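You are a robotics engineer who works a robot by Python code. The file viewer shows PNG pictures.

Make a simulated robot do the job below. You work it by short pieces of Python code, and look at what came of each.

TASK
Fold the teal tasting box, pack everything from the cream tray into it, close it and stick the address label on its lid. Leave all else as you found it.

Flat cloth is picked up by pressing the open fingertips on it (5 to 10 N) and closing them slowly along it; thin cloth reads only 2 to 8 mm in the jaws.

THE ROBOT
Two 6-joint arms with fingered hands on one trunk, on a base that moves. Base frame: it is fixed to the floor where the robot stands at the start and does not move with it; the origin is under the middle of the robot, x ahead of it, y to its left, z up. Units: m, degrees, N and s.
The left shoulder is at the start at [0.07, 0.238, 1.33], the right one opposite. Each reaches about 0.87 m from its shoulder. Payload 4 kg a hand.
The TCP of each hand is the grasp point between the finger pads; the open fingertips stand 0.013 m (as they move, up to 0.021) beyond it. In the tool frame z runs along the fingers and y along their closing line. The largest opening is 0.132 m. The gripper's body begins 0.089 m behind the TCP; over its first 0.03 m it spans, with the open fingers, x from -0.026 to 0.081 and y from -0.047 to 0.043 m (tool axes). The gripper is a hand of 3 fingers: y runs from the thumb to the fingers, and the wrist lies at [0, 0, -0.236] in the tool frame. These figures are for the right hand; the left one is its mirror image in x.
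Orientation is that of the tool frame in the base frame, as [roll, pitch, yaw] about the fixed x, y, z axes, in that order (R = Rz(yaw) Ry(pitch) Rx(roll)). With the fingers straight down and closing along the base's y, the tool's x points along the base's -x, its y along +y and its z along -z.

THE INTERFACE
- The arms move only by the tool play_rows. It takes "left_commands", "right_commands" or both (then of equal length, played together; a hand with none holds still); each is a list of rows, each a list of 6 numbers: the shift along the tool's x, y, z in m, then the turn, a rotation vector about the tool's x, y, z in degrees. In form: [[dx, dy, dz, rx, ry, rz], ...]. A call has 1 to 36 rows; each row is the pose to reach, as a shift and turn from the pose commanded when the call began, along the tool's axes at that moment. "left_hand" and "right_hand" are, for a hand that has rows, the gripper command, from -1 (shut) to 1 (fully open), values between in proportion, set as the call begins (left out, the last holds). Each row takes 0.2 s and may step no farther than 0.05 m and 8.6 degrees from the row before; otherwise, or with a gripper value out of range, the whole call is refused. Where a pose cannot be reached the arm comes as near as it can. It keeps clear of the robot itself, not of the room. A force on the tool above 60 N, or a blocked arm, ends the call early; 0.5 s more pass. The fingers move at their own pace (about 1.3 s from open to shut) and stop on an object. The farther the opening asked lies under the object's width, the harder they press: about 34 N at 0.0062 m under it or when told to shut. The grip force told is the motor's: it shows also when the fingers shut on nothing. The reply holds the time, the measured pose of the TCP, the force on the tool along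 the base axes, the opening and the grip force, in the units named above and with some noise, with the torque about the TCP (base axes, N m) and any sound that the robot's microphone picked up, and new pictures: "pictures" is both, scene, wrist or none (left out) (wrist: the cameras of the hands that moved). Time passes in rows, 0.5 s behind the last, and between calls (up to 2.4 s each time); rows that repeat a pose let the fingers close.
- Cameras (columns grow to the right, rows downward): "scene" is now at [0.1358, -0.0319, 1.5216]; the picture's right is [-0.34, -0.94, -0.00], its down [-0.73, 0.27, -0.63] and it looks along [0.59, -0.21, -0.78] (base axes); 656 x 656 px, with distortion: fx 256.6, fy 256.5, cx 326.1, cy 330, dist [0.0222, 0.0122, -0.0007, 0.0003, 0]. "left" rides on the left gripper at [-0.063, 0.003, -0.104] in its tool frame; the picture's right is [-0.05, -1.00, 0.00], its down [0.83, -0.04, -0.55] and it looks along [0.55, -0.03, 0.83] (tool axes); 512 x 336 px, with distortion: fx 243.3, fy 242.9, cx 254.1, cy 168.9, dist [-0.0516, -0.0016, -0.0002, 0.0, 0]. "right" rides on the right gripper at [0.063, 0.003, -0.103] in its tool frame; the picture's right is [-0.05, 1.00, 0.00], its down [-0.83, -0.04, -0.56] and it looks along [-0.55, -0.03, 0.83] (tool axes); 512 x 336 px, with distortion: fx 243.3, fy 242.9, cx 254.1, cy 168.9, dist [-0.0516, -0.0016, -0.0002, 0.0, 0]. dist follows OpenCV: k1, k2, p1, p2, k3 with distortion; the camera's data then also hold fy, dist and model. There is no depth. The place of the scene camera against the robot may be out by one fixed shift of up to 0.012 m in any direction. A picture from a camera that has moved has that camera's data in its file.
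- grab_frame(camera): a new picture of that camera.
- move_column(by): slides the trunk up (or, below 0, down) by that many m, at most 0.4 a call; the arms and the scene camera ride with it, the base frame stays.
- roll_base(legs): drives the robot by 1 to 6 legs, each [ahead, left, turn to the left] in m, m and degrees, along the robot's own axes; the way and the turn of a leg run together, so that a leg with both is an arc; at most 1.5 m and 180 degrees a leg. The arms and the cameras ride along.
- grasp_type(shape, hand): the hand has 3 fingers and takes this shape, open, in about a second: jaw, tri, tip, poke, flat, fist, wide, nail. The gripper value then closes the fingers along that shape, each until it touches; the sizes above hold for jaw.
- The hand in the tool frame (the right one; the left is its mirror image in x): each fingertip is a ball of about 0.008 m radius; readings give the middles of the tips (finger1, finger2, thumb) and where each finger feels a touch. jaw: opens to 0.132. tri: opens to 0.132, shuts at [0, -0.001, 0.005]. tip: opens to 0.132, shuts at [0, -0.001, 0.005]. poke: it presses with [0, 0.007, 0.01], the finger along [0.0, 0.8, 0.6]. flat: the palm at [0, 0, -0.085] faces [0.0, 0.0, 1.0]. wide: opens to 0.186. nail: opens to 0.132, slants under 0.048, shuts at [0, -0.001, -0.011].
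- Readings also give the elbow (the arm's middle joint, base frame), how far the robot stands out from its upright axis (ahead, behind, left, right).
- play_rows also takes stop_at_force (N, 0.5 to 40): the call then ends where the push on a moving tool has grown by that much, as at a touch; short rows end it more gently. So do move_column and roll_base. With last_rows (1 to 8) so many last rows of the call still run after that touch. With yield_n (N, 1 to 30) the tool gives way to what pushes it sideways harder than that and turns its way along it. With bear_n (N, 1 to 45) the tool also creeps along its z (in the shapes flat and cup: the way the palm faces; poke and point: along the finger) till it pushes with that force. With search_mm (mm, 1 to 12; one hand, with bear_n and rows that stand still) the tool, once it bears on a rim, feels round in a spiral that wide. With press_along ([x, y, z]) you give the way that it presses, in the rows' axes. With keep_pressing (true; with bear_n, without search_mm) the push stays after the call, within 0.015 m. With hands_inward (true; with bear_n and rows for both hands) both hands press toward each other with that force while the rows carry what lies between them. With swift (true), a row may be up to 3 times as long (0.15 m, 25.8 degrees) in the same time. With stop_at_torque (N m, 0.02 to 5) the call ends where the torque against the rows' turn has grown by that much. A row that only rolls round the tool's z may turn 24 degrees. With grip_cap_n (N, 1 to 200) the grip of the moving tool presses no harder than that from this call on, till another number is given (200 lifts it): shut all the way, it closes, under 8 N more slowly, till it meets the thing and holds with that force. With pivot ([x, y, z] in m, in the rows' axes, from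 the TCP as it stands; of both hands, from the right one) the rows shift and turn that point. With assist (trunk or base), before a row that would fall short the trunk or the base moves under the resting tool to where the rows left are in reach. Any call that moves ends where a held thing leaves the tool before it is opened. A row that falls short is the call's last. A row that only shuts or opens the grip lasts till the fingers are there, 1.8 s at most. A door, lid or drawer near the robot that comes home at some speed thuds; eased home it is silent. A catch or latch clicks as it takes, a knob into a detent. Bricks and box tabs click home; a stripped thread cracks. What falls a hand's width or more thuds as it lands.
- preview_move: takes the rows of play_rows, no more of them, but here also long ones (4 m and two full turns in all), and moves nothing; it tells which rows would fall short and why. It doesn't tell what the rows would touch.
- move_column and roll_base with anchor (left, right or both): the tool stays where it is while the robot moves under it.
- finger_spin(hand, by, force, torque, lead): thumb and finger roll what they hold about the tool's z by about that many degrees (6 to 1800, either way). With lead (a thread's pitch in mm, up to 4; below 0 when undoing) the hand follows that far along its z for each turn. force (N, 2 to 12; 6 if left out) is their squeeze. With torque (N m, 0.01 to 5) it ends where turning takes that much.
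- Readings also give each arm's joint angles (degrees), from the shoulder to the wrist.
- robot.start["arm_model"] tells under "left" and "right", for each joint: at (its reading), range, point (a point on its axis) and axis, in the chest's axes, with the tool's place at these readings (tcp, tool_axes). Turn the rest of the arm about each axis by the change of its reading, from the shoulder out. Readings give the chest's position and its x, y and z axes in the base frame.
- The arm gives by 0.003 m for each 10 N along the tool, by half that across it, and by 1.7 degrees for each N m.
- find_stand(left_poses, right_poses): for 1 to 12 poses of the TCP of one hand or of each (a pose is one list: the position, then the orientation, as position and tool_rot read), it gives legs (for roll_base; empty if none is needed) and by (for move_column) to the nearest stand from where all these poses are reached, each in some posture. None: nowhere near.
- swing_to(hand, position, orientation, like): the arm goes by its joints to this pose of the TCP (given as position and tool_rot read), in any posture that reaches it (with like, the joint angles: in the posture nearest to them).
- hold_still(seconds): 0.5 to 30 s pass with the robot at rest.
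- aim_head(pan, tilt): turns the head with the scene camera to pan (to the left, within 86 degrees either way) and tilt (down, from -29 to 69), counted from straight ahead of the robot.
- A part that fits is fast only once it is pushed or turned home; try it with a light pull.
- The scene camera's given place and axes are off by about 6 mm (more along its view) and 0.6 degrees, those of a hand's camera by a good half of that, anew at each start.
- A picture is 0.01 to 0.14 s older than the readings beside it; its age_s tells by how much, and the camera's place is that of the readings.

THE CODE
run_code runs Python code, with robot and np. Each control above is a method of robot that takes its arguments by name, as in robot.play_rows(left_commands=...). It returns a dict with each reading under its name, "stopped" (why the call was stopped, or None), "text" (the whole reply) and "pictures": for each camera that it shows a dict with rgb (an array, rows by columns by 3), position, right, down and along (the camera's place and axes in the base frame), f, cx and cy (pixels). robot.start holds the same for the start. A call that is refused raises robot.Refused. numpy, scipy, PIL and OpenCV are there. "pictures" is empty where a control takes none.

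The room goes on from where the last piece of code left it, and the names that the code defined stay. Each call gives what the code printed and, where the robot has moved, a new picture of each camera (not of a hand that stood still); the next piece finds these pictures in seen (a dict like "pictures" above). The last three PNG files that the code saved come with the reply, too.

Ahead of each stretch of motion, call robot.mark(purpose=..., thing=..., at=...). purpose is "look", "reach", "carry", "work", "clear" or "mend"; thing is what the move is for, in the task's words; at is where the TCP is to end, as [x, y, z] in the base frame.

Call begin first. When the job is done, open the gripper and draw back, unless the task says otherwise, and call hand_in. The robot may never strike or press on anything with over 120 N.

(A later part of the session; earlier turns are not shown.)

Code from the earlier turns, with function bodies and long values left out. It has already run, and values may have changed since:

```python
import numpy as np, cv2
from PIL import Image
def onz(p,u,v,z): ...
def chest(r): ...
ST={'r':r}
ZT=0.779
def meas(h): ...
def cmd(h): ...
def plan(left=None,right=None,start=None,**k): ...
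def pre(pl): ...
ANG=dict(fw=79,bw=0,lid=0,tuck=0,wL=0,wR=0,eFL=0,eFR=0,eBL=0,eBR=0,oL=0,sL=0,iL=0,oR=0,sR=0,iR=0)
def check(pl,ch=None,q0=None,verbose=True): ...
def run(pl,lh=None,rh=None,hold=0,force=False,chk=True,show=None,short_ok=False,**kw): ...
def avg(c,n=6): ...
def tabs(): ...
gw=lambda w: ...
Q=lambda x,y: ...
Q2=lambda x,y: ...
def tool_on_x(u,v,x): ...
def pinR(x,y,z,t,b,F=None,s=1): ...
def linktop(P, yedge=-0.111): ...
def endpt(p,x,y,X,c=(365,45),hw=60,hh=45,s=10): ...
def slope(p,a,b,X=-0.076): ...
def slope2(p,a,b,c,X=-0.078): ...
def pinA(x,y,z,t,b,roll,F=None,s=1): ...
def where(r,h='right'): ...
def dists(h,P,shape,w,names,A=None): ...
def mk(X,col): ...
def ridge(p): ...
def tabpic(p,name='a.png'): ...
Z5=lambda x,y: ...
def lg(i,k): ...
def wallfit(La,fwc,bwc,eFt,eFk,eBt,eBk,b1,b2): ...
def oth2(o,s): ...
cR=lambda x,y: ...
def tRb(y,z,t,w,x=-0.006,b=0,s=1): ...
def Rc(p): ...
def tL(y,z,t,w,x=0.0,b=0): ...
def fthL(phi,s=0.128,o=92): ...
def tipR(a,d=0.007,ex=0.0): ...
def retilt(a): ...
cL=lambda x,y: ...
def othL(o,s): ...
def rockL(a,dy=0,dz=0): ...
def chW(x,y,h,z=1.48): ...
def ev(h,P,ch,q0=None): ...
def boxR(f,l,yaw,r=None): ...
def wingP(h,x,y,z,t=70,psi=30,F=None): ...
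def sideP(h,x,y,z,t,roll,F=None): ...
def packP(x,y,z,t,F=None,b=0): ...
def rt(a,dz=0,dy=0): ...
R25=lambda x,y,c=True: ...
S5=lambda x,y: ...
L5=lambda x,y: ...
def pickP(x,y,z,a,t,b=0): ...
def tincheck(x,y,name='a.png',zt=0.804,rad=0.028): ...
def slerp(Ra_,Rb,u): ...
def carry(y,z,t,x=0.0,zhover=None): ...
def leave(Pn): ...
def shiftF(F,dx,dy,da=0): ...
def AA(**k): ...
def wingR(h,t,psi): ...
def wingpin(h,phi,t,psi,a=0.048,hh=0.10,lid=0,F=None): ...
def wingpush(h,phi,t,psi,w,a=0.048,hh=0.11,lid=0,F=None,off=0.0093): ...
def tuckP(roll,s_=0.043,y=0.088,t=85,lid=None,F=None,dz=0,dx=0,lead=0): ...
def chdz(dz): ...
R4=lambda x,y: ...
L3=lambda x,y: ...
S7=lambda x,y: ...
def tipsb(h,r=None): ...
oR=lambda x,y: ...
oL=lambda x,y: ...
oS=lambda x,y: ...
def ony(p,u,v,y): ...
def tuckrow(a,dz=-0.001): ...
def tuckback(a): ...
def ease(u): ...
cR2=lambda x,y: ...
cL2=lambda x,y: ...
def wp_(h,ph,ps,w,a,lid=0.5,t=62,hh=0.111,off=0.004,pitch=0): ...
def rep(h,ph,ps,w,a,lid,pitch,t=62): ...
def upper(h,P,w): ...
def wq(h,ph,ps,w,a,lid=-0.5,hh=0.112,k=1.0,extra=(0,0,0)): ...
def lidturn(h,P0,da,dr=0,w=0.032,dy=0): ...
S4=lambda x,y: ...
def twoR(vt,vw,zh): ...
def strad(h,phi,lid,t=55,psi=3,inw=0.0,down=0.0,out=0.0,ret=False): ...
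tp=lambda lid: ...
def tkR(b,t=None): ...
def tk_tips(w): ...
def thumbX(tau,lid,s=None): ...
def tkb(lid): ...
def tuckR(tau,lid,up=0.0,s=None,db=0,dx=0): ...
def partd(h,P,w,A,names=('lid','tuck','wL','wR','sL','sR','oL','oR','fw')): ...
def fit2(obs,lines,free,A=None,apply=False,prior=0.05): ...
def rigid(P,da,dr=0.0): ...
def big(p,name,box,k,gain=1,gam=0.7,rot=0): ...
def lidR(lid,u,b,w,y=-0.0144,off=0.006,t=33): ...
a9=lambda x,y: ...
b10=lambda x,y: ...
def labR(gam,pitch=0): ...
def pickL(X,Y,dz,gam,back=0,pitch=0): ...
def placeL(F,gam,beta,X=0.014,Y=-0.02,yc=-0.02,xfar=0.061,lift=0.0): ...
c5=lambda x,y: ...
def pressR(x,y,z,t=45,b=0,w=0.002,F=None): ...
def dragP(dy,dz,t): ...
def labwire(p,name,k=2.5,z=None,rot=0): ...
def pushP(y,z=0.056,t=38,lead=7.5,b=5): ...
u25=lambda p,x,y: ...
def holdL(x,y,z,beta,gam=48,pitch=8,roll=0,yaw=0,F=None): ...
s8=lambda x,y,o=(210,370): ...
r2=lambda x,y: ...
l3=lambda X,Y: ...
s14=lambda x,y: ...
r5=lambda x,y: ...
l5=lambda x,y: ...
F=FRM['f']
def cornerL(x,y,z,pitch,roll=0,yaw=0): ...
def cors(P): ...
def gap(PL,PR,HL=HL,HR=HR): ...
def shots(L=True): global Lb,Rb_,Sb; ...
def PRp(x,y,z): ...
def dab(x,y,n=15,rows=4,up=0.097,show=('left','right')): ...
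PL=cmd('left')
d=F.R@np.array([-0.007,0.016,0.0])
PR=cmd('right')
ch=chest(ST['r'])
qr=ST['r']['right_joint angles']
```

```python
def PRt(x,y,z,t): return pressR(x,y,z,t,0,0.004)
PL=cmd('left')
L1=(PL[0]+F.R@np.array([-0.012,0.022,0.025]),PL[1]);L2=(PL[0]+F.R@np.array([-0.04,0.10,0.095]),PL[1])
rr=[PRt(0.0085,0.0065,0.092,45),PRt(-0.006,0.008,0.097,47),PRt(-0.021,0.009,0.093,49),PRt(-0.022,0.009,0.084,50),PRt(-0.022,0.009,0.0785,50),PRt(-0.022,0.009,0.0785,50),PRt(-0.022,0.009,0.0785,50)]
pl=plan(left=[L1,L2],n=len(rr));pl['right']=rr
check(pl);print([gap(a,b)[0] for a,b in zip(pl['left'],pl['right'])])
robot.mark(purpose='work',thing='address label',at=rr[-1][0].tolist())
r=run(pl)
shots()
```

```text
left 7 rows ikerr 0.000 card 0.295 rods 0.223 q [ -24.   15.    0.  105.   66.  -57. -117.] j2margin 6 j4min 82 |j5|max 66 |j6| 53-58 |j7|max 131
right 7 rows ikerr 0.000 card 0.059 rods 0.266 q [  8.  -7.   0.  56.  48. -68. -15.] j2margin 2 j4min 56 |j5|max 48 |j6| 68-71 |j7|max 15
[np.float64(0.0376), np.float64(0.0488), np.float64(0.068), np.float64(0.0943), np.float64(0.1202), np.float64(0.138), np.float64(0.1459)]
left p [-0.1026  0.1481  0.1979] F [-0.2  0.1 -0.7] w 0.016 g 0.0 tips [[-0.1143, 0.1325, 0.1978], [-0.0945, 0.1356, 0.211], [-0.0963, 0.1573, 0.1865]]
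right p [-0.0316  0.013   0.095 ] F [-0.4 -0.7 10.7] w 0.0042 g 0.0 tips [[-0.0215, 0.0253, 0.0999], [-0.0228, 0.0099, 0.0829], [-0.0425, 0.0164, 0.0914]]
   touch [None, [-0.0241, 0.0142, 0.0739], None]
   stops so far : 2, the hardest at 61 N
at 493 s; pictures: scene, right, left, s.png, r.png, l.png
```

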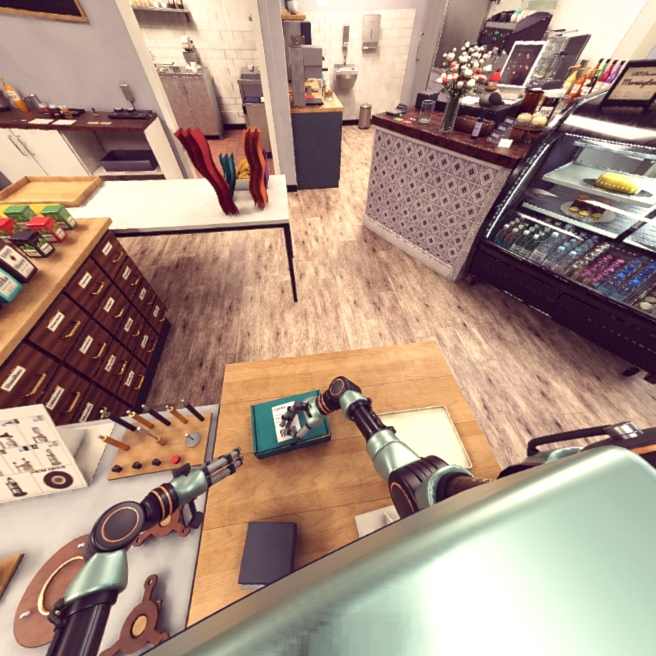

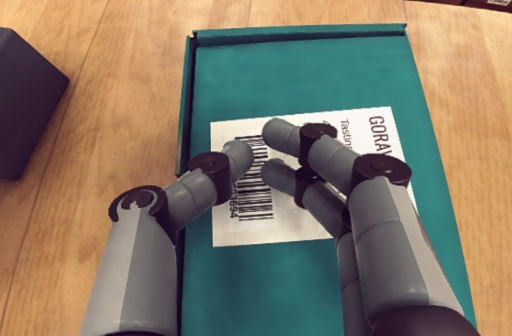

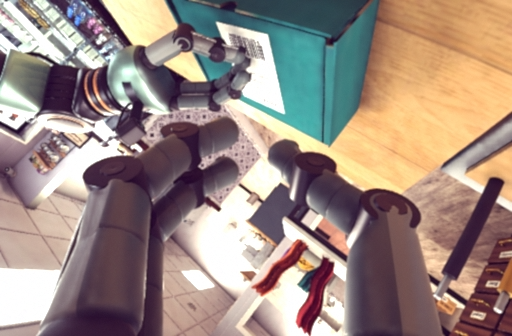

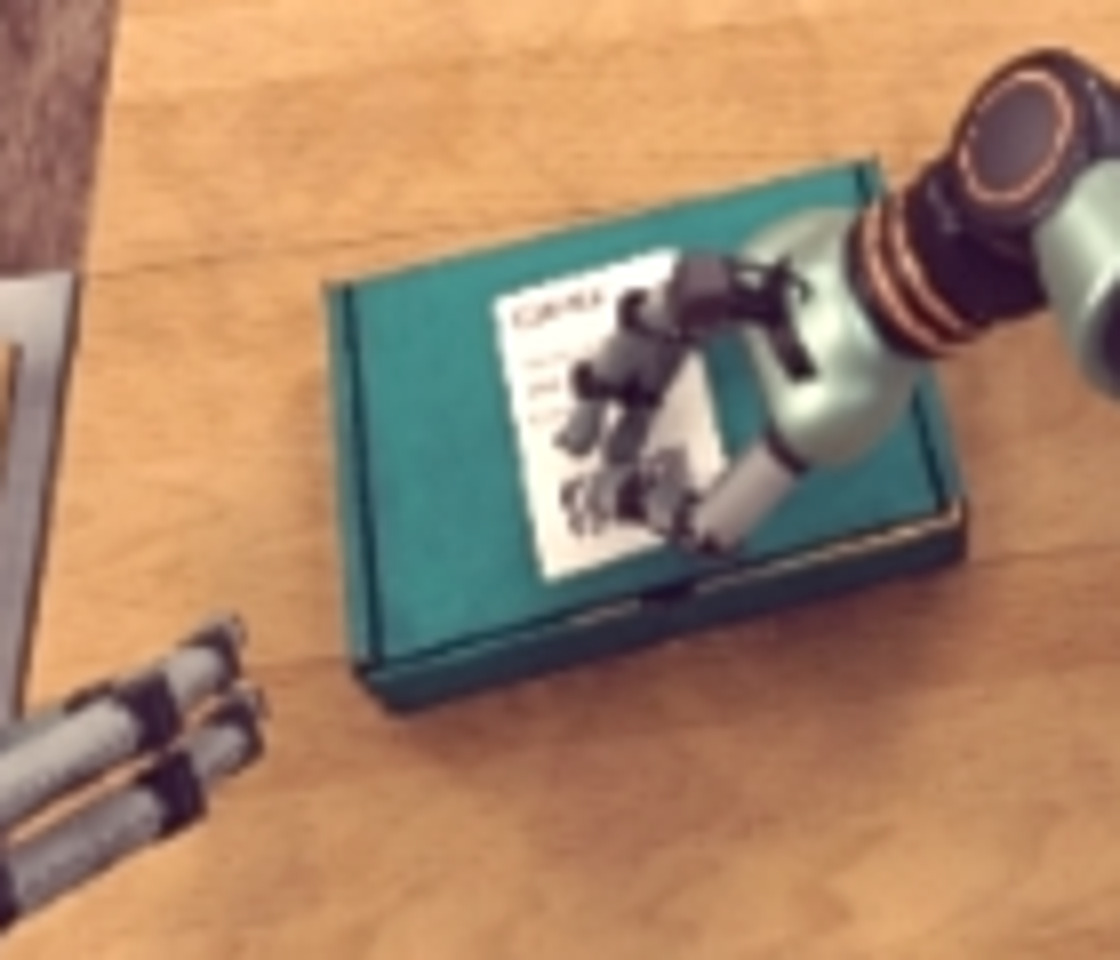

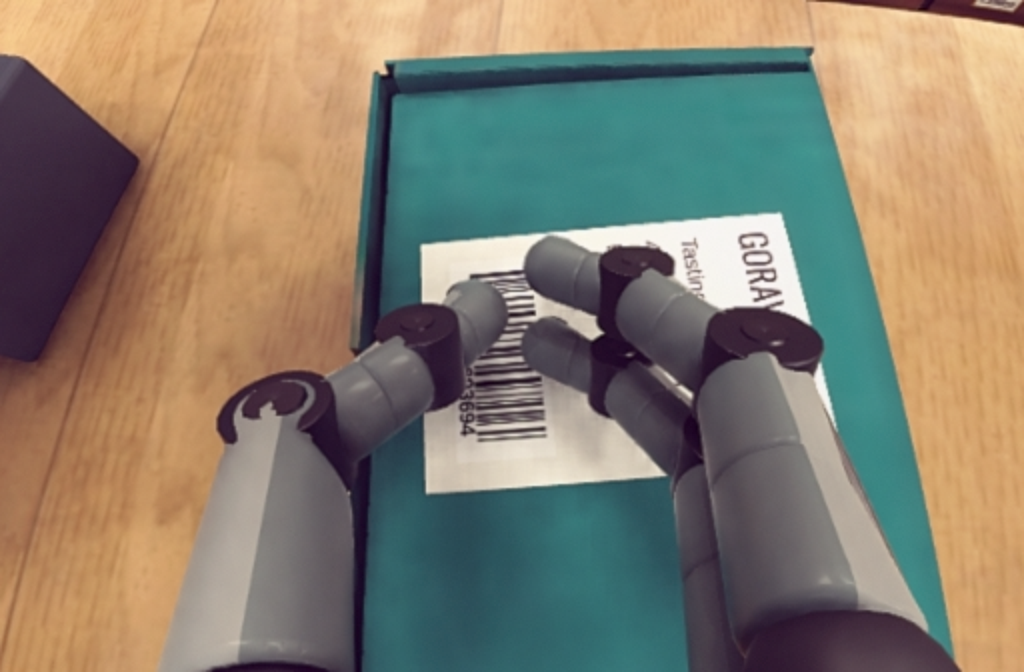

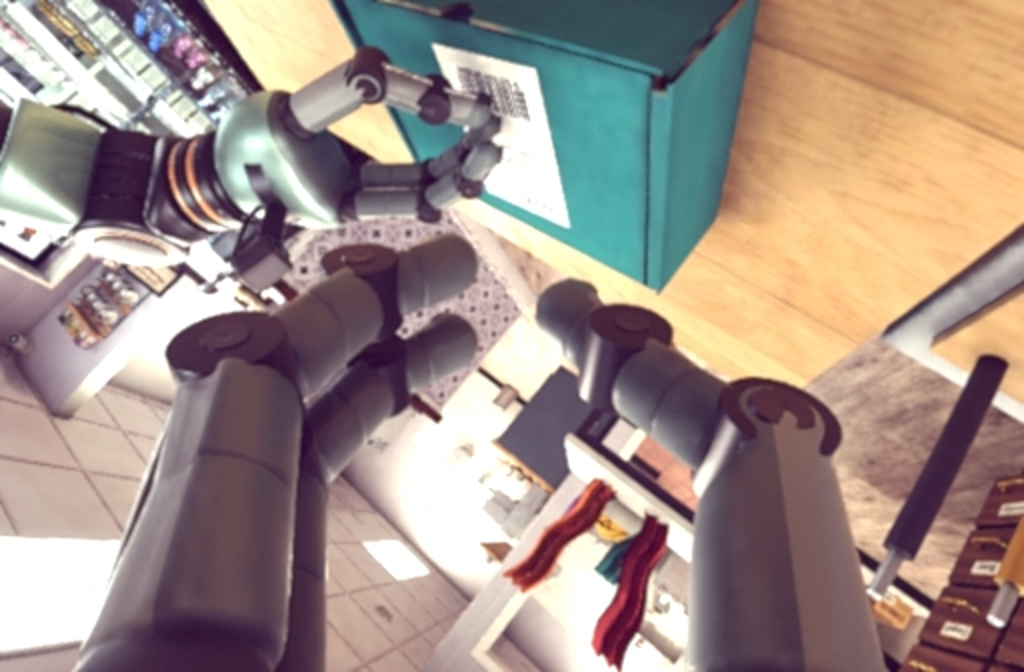

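```python
S0=avg('scene',4);L0=avg('left',4)
rr=[PRt(-0.023,0.009,0.091,50),PRt(-0.036,0.009,0.094,50),PRt(-0.045,0.009,0.087,50),PRt(-0.045,0.009,0.0775,50),PRt(-0.045,0.009,0.0775,50)]
robot.mark(purpose='work',thing='address label',at=PRt(-0.044,-0.016,0.079,50)[0].tolist())
r=run({'right':rr})
def rub(pts,n=8,step=0.008,t=None,hold=1):
    P=cmd('right');c=F.inv(P[0]+P[1]@np.array([-0.012,0.010,0.005]));z=c[2]
    t0=TT['t'];W=[np.array([c[0],c[1],t0])]+[np.array(p,float) for p in pts];rows=[]
    for a,b in zip(W[:-1],W[1:]):
        k=max(1,int(np.ceil(np.linalg.norm((b-a)[:2])/step)))
        for i in range(1,k+1):
            v=a+(b-a)*i/k;rows.append(PRt(v[0],v[1],z+0.035*(v[0]-c[0]),v[2]))
    TT['t']=W[-1][2]
    return {'right':rows}
TT={'t':50}
pl=rub([(-0.044,-0.016,50)],step=0.007)
r=run(pl,bear_n=9,press_along=(cmd('right')[1].T@np.array([0,0,-1.])).tolist(),keep_pressing=True)
shots()
L1_=avg('left',4)
a=np.array(Image.fromarray(L0['rgb']).crop((190,0,390,160)).resize((600,480),Image.BICUBIC));b=np.array(Image.fromarray(L1_['rgb']).crop((190,0,390,160)).resize((600,480),Image.BICUBIC))
Image.fromarray(np.hstack([a,b])).save('l.png')
```

```text
right p [-0.0533  0.0147  0.0933] F [-0.   1.3  8.6] w 0.0045 g 0.2 tips [[-0.0433, 0.027, 0.0982], [-0.0458, 0.01, 0.0818], [-0.0642, 0.0181, 0.0897]]
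   touch [None, [-0.0473, 0.015, 0.0728], None]
   stops so far : 2, the hardest at 61 N
right p [-0.0526 -0.0067  0.0953] F [-1.2  3.3 12.6] w 0.0037 g 0.1 tips [[-0.0426, 0.0056, 0.1002], [-0.0435, -0.0108, 0.0827], [-0.0635, -0.0033, 0.0917]]
   touch [None, [-0.0442, -0.0065, 0.0741], None]
   right_still pressing with : 9
   stops so far : 2, the hardest at 61 N
at 496 s; pictures: scene, right, s.png, r.png, l.png
```

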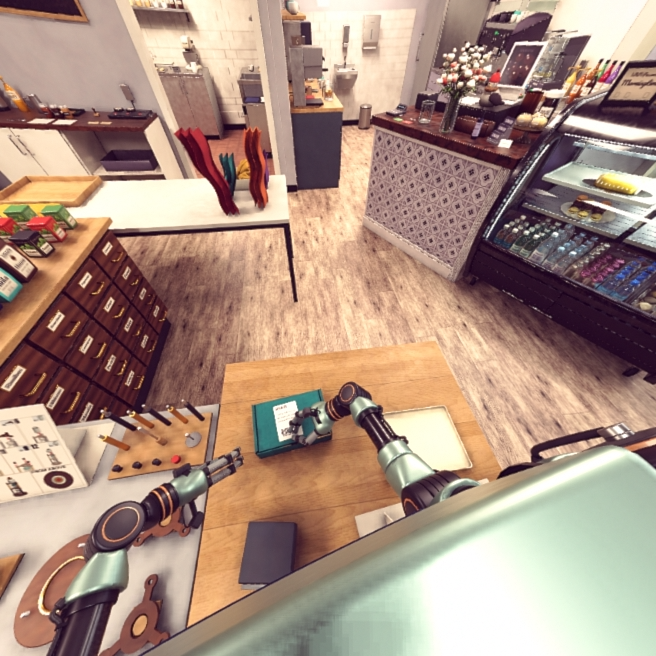

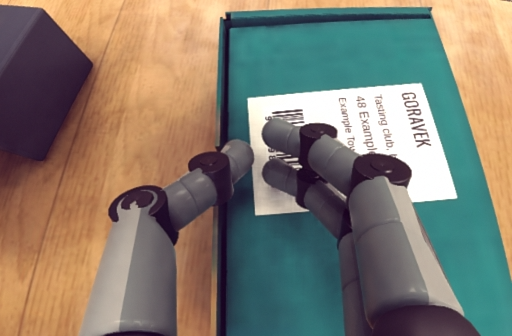

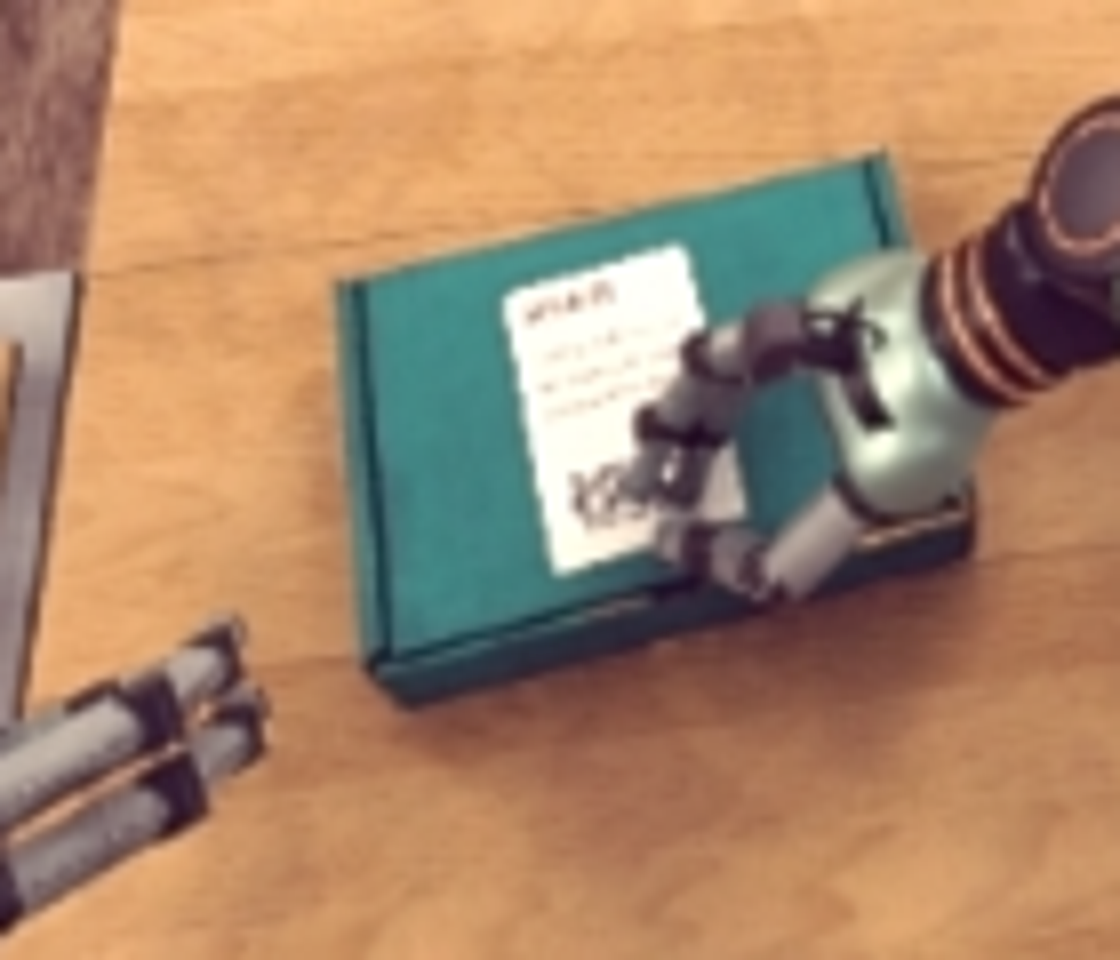

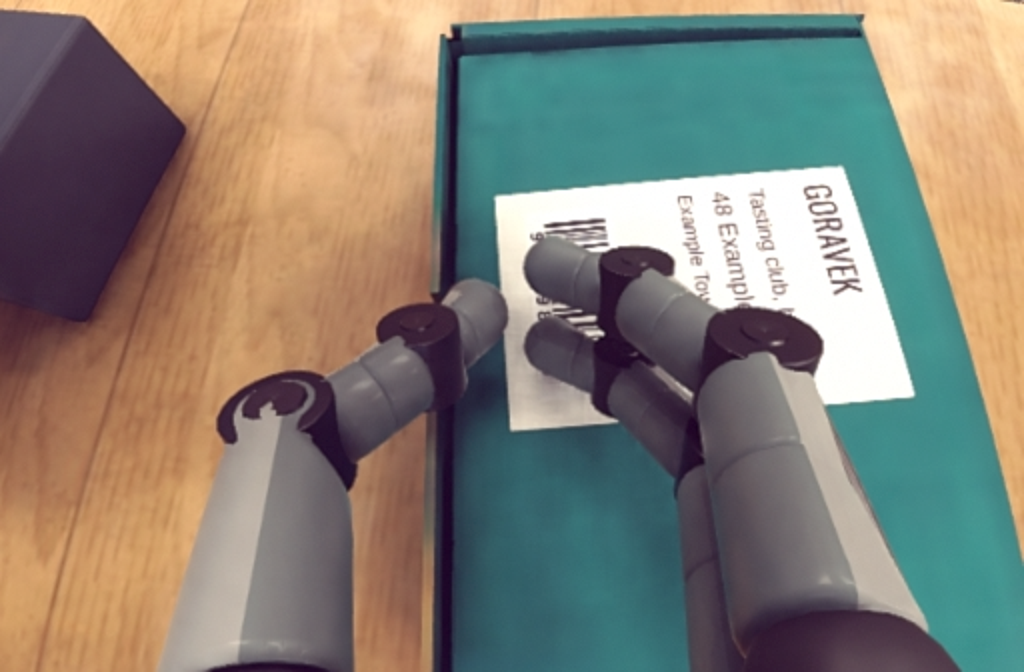

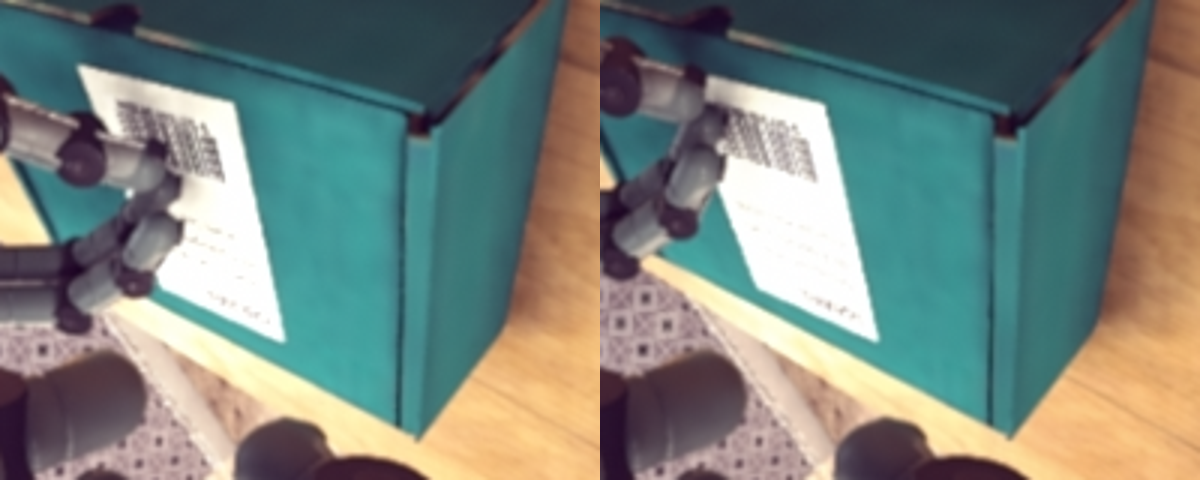

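```python
C={k:F.inv(onz(*r2(*b),ZT+0.0755+(0.002 if k[0]=='F' else -0.002))) for k,b in [('FL',(842,166)),('FR',(914,397)),('NL',(495,196)),('NR',(510,431))]}
for k,v in C.items(): print(k,v.round(4))
def lab(u,v): return ((1-u)*((1-v)*C['NR']+v*C['NL'])+u*((1-v)*C['FR']+v*C['FL']))[:2]-np.array([-0.001,0.004])
seq=[(0.40,0.17,50),(0.66,0.17,50),(0.91,0.17,50),(0.91,0.83,51),(0.66,0.83,53),(0.38,0.83,55),(0.10,0.83,56)]
def zc(x): return 0.0770+0.055*x   # commanded height for about 14 N
P=cmd('right');c=F.inv(P[0]+P[1]@np.array([-0.012,0.010,0.005]));print(c)
rows=[];px,py,pt=c[0],c[1]+0.002,50
for u,v,t in seq:
    x,y=lab(u,v);z=zc(x)
    rows+=[PRt(px,py,zc(px)+0.015,pt),PRt((px+x)/2,(py+y)/2,zc((px+x)/2)+0.020,(pt+t)/2),PRt(x,y,z+0.014,t),PRt(x,y,z,t),PRt(x,y,z,t)]
    px,py,pt=x,y,t;print(round(x,4),round(y,4),round(z,4))
pl={'right':rows};check(pl);print(pre(pl))
```

```text
FL [0.05   0.0474 0.0775]
FR [ 0.0533 -0.0274  0.0775]
NL [-0.0617  0.0438  0.0735]
NR [-0.0589 -0.0313  0.0735]
[-0.0443 -0.016   0.0787]
-0.0135 -0.021 0.0763
0.0157 -0.02 0.0779
0.0437 -0.019 0.0794
0.0415 0.0304 0.0793
0.0136 0.0295 0.0777
-0.0177 0.0285 0.076
-0.049 0.0274 0.0743
right 35 rows ikerr 0.000 card 0.046 rods 0.234 q [  6.  -7.   0.  54.  55. -67. -21.] j2margin 2 j4min 26 |j5|max 55 |j6| 60-72 |j7|max 23
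[]
at 496 s; pictures: scene
```

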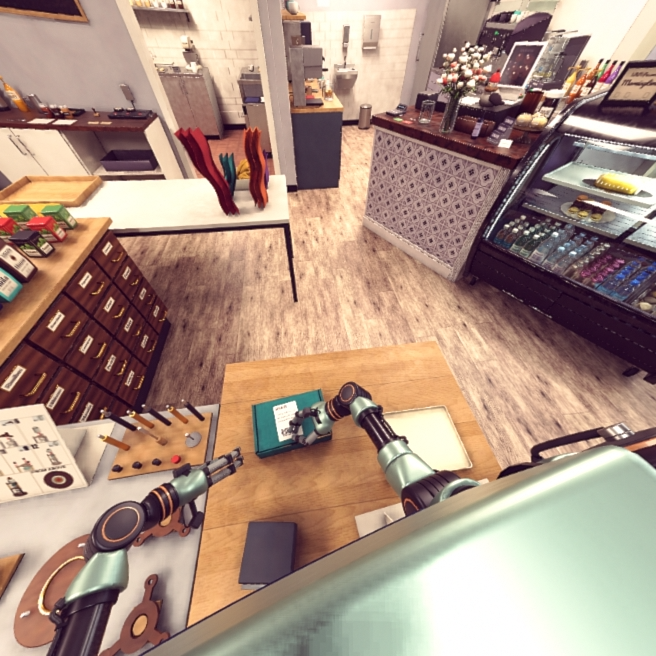

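```python
def zc(x): return 0.0777+0.05*x
def dabs(seq,start):
    rows=[];px,py,pt=start
    for u,v,t in seq:
        x,y=lab(u,v);z=zc(x)
        rows+=[PRt(px,py,zc(px)+0.014,pt),PRt((px+x)/2,(py+y)/2,zc((px+x)/2)+0.019,(pt+t)/2),PRt(x,y,z+0.012,t),PRt(x,y,z+0.002,t),PRt(x,y,z,t),PRt(x,y,z,t)]
        px,py,pt=x,y,t
    return {'right':rows},(px,py,pt)
pl,st=dabs([(0.40,0.19,49),(0.66,0.19,48),(0.91,0.19,47)],(c[0],c[1]+0.003,50))
robot.mark(purpose='work',thing='address label',at=pl['right'][-1][0].tolist())
r=run(pl)
shots()
```

```text
right p [ 0.0367 -0.0111  0.0962] F [-0.   0.6 10.6] w 0.0047 g 0.1 tips [[0.0468, 0.0015, 0.1004], [0.0447, -0.0166, 0.0848], [0.0259, -0.0078, 0.0925]]
   touch [None, [0.0432, -0.0119, 0.0754], None]
   stops so far : 2, the hardest at 61 N
at 500 s; pictures: scene, right, s.png, r.png, l.png
```

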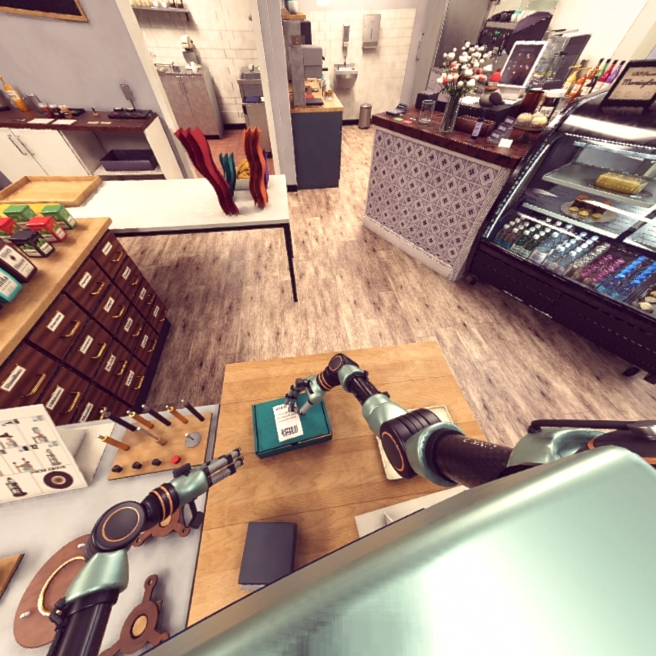

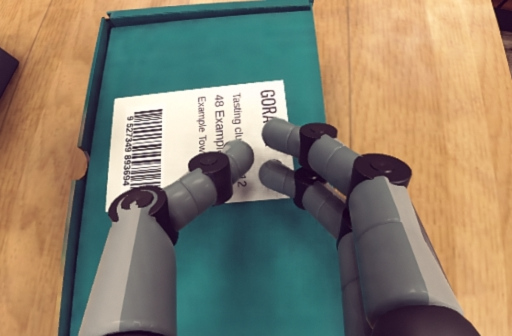

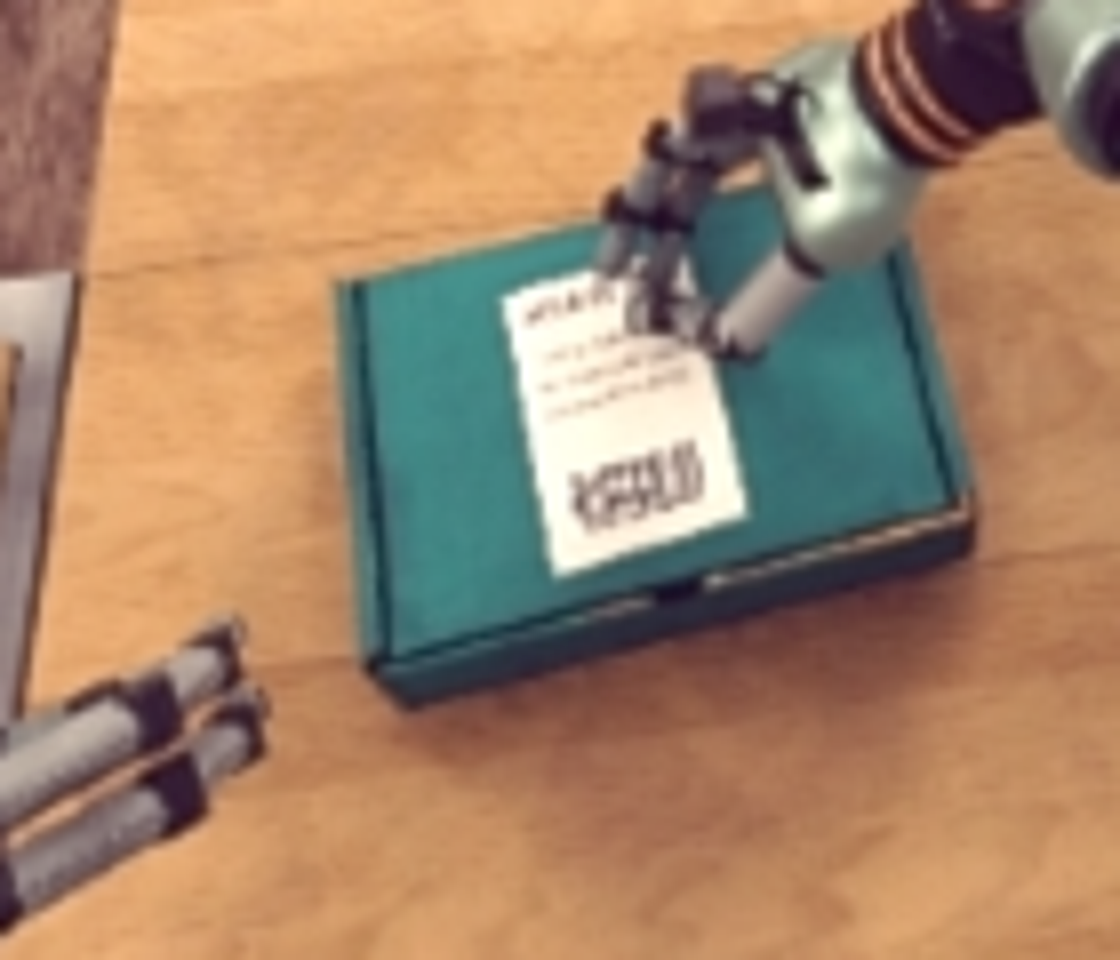

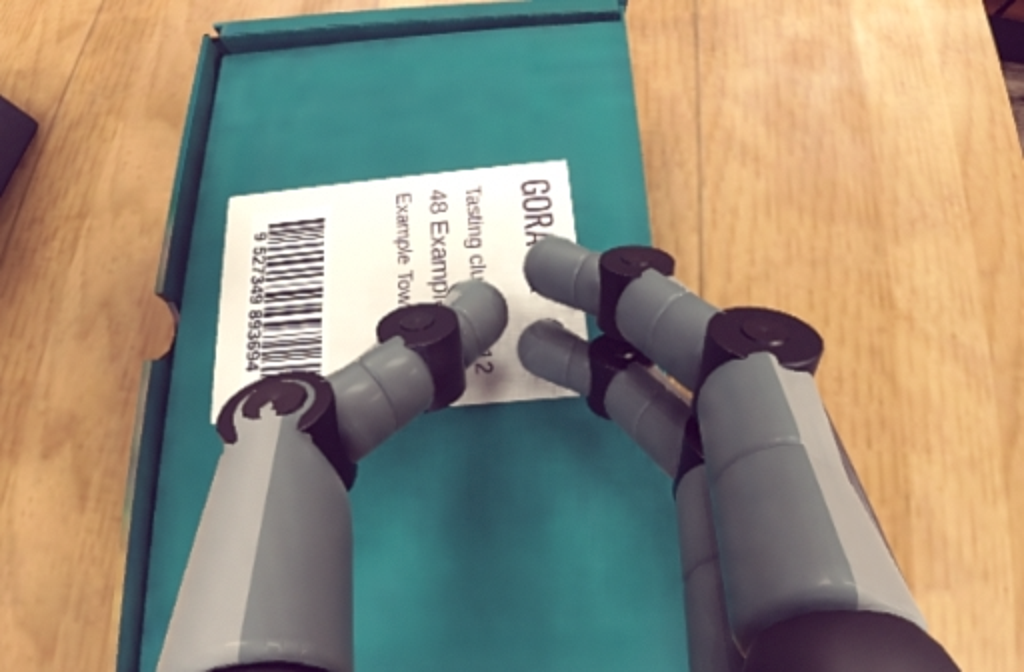

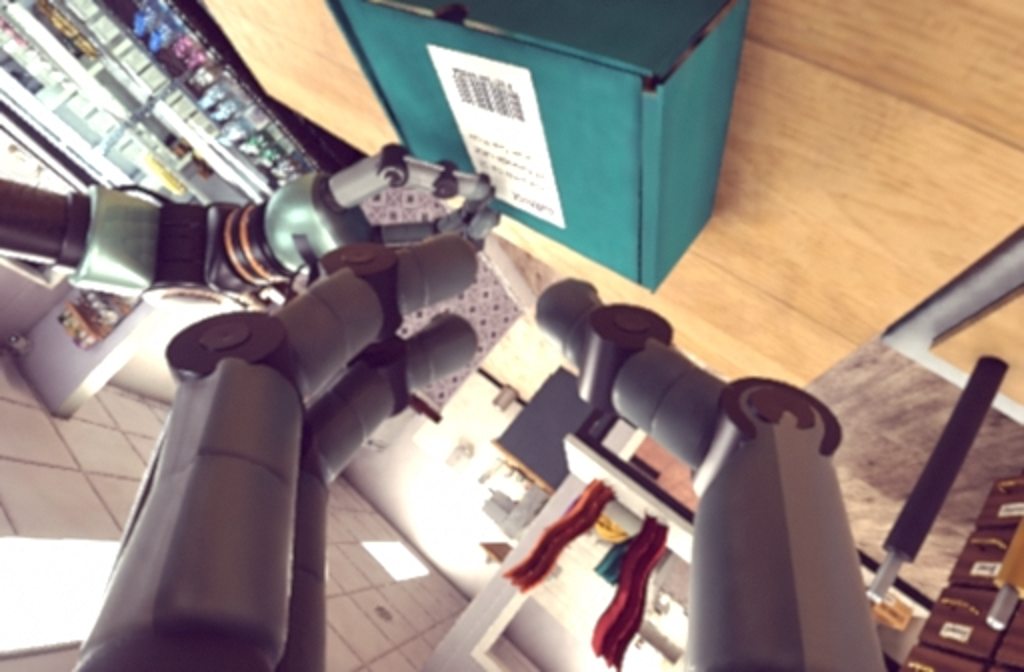

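```python
def zc(x): return 0.0770+0.045*x
pl,st=dabs([(0.91,0.81,47),(0.64,0.81,51),(0.37,0.81,54),(0.11,0.81,56)],st)
check(pl)
robot.mark(purpose='work',thing='address label',at=pl['right'][-1][0].tolist())
r=run(pl)
shots()
```

```text
right 24 rows ikerr 0.000 card 0.049 rods 0.235 q [  6.  -7.   0.  54.  55. -67. -21.] j2margin 1 j4min 35 |j5|max 55 |j6| 61-69 |j7|max 21
right p [-0.0546  0.0302  0.094 ] F [ 1.   0.6 15.9] w 0.0046 g 0.1 tips [[-0.0445, 0.0419, 0.1002], [-0.0467, 0.0265, 0.0819], [-0.0655, 0.0341, 0.0908]]
   touch [None, [-0.0485, 0.0327, 0.0738], None]
   stops so far : 2, the hardest at 61 N
at 505 s; pictures: scene, right, s.png, r.png, l.png
```

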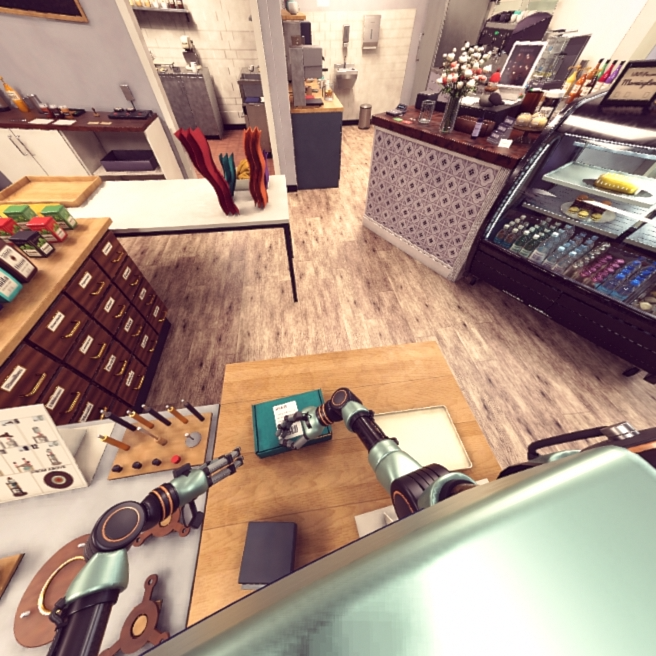

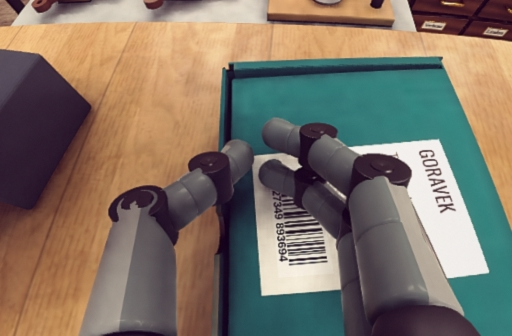

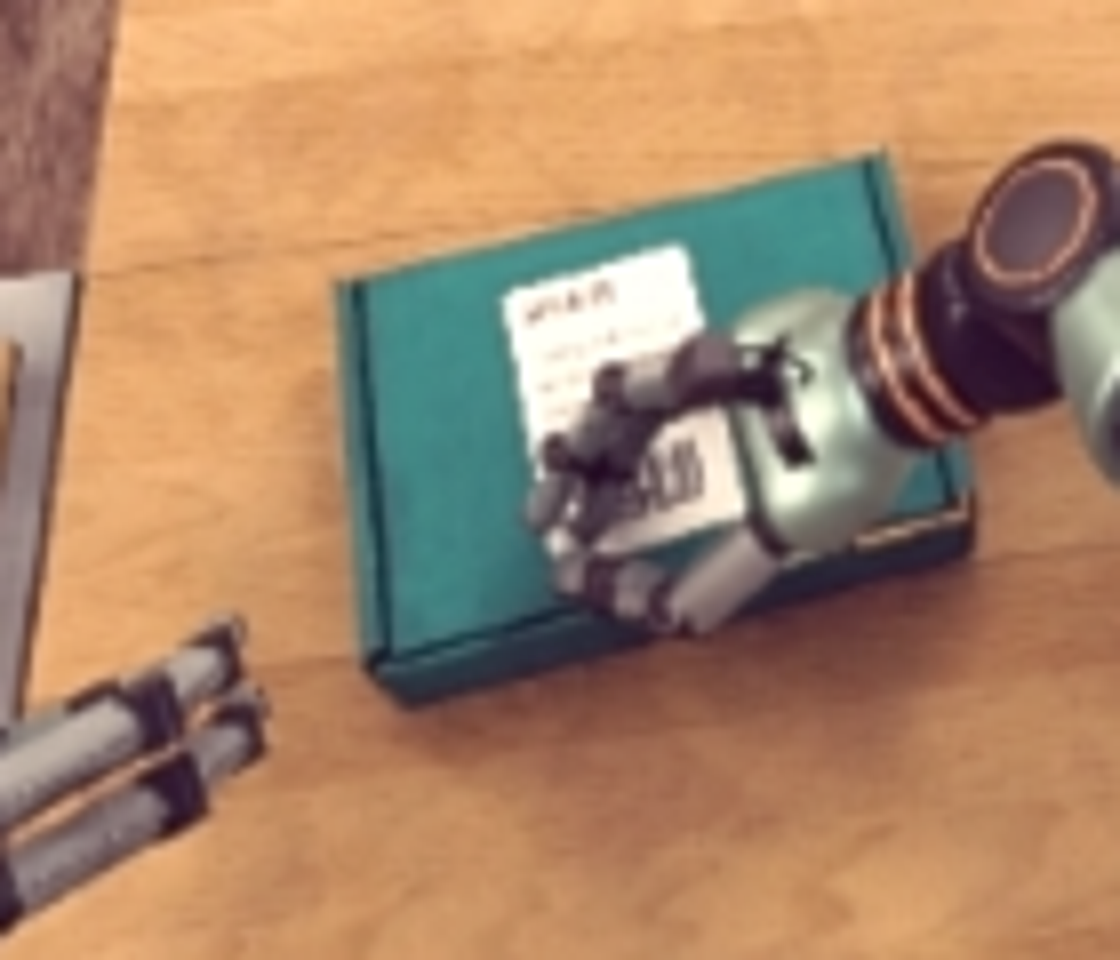

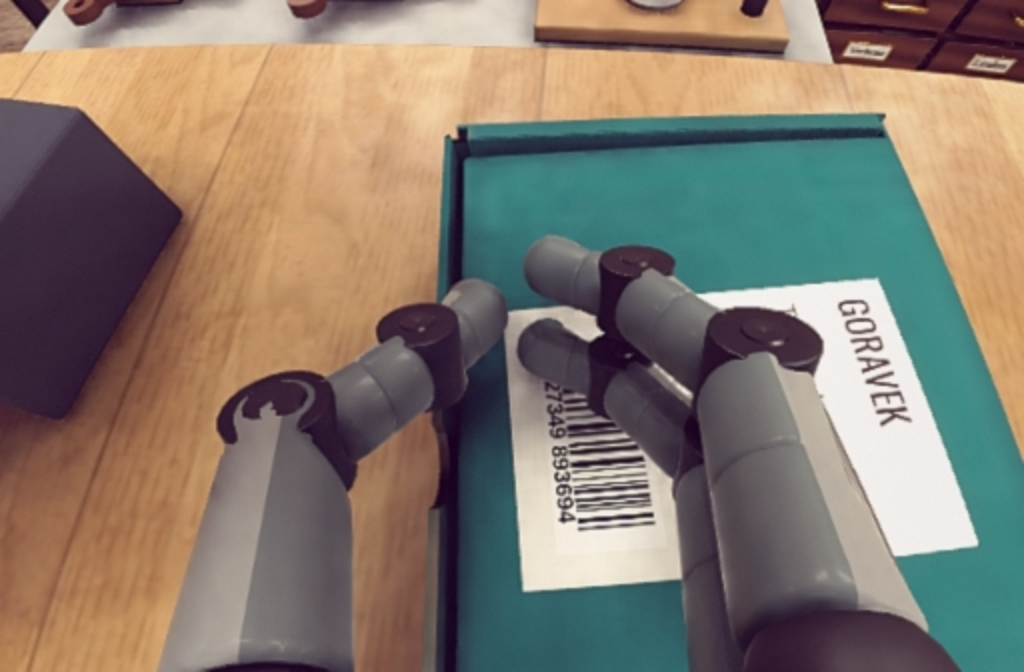

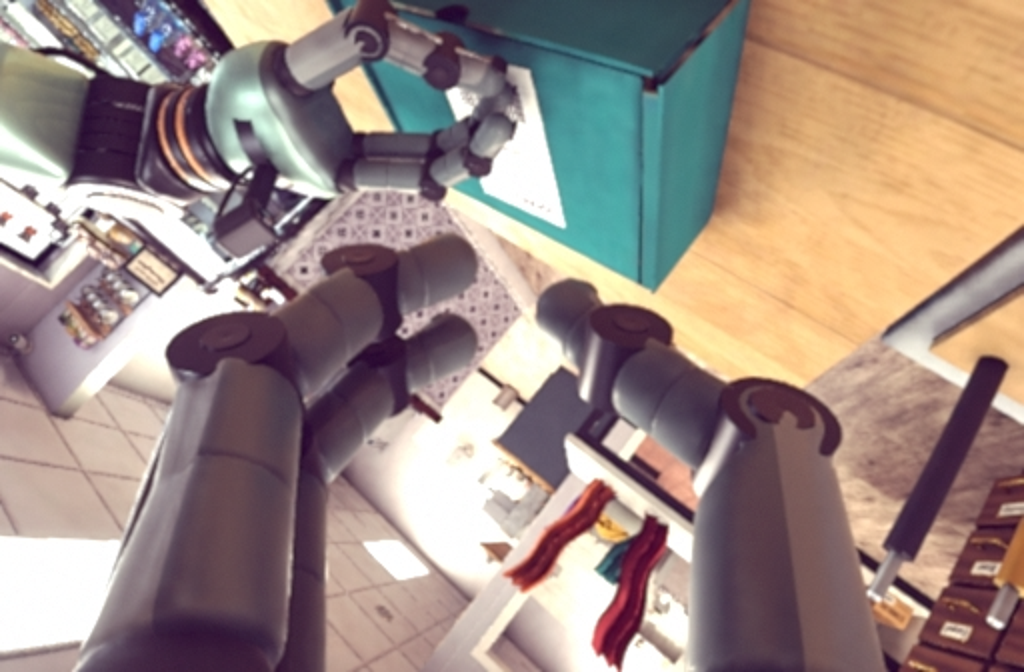

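```python
PR=cmd('right');PL=cmd('left')
R1=PRt(st[0],st[1]-0.002,0.097,56);R2=PRt(st[0]+0.002,st[1]-0.018,0.125,55)
R3=PRt(-0.03,-0.13,0.235,52)
L3=(PL[0]+F.R@np.array([-0.03,0.03,0.06]),PL[1])
pa={'right':[R1,R2]};c1=check(pa)
pb=plan(left=[L3],right=[R3],start={'right':R2});check(pb,q0={'right':c1['right']})
print(partd('right',R2,0.13,ANG,('lid','fw','oR')))
```

```text
right 2 rows ikerr 0.000 card 0.045 rods 0.279 q [  0.  -6.   0.  73.  51. -75. -11.] j2margin 2 j4min 63 |j5|max 53 |j6| 70-75 |j7|max 16
left 6 rows ikerr 0.000 card 0.337 rods 0.224 q [ -32.   31.    0.  118.   74.  -50. -107.] j2margin 26 j4min 106 |j5|max 74 |j6| 50-57 |j7|max 116
right 6 rows ikerr 0.000 card 0.045 rods 0.303 q [ -4.  16.   0.  97.  67. -87.   7.] j2margin 5 j4min 76 |j5|max 67 |j6| 77-87 |j7|max 9
at 505 s; pictures: scene
```

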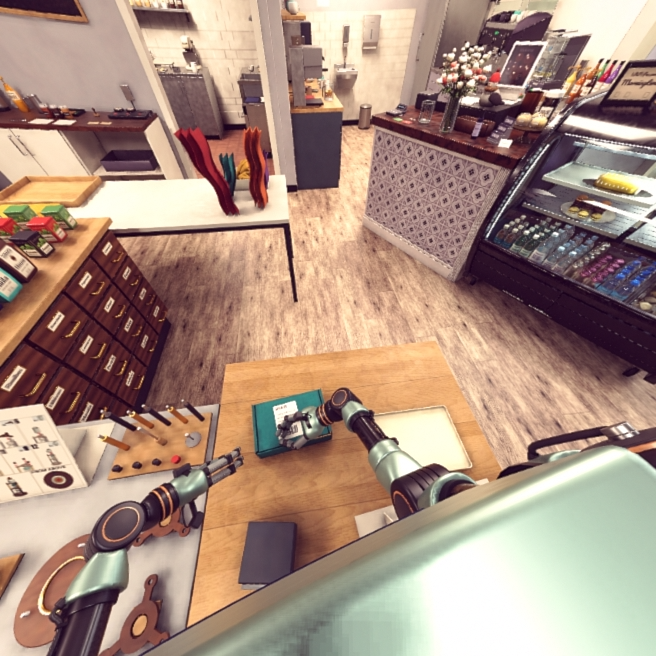

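```python
R3=PRt(-0.005,-0.13,0.225,54)
robot.mark(purpose='clear',thing='teal tasting box',at=R3[0].tolist())
r=run(pa)
pb=plan(left=[L3],right=[R3]);check(pb)
r=run(pb,lh=1,rh=1)
Sb=avg('scene',4);Lb=avg('left',4);Rb_=avg('right',4)
big(Sb,'s.png',(210,370,350,490),8,gain=1.0,gam=1.0)
big(Rb_,'r.png',(0,0,512,336),2,gain=1.0,gam=1.0)
big(Lb,'l.png',(0,0,512,336),2,gain=1.0,gam=1.0)
print(r['text'])
```

```text
right p [-0.0554  0.0117  0.1367] F [ 0.1 -0.6  0.5] w 0.0041 g 0.0 tips [[-0.0453, 0.0236, 0.1425], [-0.0447, 0.0095, 0.1229], [-0.0663, 0.0154, 0.1335]]
   stops so far : 2, the hardest at 61 N
left 6 rows ikerr 0.000 card 0.337 rods 0.224 q [ -33.   32.    0.  119.   74.  -50. -107.] j2margin 26 j4min 107 |j5|max 74 |j6| 50-57 |j7|max 116
right 6 rows ikerr 0.000 card 0.044 rods 0.302 q [  1.  15.   0.  89.  69. -87.   3.] j2margin 5 j4min 76 |j5|max 69 |j6| 77-87 |j7|max 9
left p [-0.1313  0.1788  0.2574] F [ 0.1 -0.2 -0.1] w 0.1299 g 0.1 tips [[-0.1595, 0.1185, 0.2921], [-0.1395, 0.1215, 0.3058], [-0.1088, 0.2335, 0.2089]]
right p [-0.0141 -0.127   0.2367] F [-0.8  0.2  0.1] w 0.1315 g 0.1 tips [[0.059, -0.1171, 0.2429], [0.0601, -0.1306, 0.2239], [-0.0894, -0.1235, 0.2336]]
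   stops so far : 2, the hardest at 61 N
time: 508.1
left_position: [0.8437, -0.1525, 1.0364]
left_tool_rot: [134.6, -31.9, 5.7]
left_force: [0.1, -0.2, -0.1]
left_ft_torque: [0.0, 0.02, -0.02]
left_width: 0.1299
left_finger_force: 0.1
left_shape: jaw
left_fingertips: [[-0.0121, 0.0738, 0.0059], [0.0123, 0.0743, 0.005], [-0.0005, -0.0764, 0.0034]]
left_joint angles: [-33.4, 32.5, 0.0, 119.0, 74.6, -49.3, -107.0]
left_elbow: [0.4341, 0.0587, 1.2493]
right_position: [0.9509, -0.462, 1.0157]
right_tool_rot: [179.8, -54.1, 88.1]
right_force: [-0.8, 0.2, 0.1]
right_ft_torque: [-0.02, 0.01, 0.01]
right_width: 0.1315
right_finger_force: 0.1
right_shape: jaw
right_fingertips: [[0.0109, 0.0731, 0.0047], [-0.0125, 0.0742, 0.0049], [-0.0004, -0.0753, 0.0044]]
right_joint angles: [0.6, 14.7, 0.0, 89.9, 68.7, -86.2, 3.1]
right_elbow: [0.6243, -0.6619, 1.1843]
left joints allow a turn about the tool's z of: [60.0, -280.0]
right joints allow a turn about the tool's z of: [160.0, -170.0]
trunk travel left (down, up): [-0.937, 0.003]
robot x, y, heading: [0.5075, -0.3469, 2.9]
stands out: [0.522, 0.268, 0.483, 0.38]
chest position: [0.5107, -0.3474, 1.4905]
chest axes: [[0.9988, 0.0492, -0.0012], [-0.0492, 0.9988, -0.0005], [0.0012, 0.0005, 1.0]]
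head pan, tilt: [-20.0, 51.1]
stops so far: 2, the hardest at 61 N
at 508 s; pictures: scene, right, left, s.png, r.png, l.png
```

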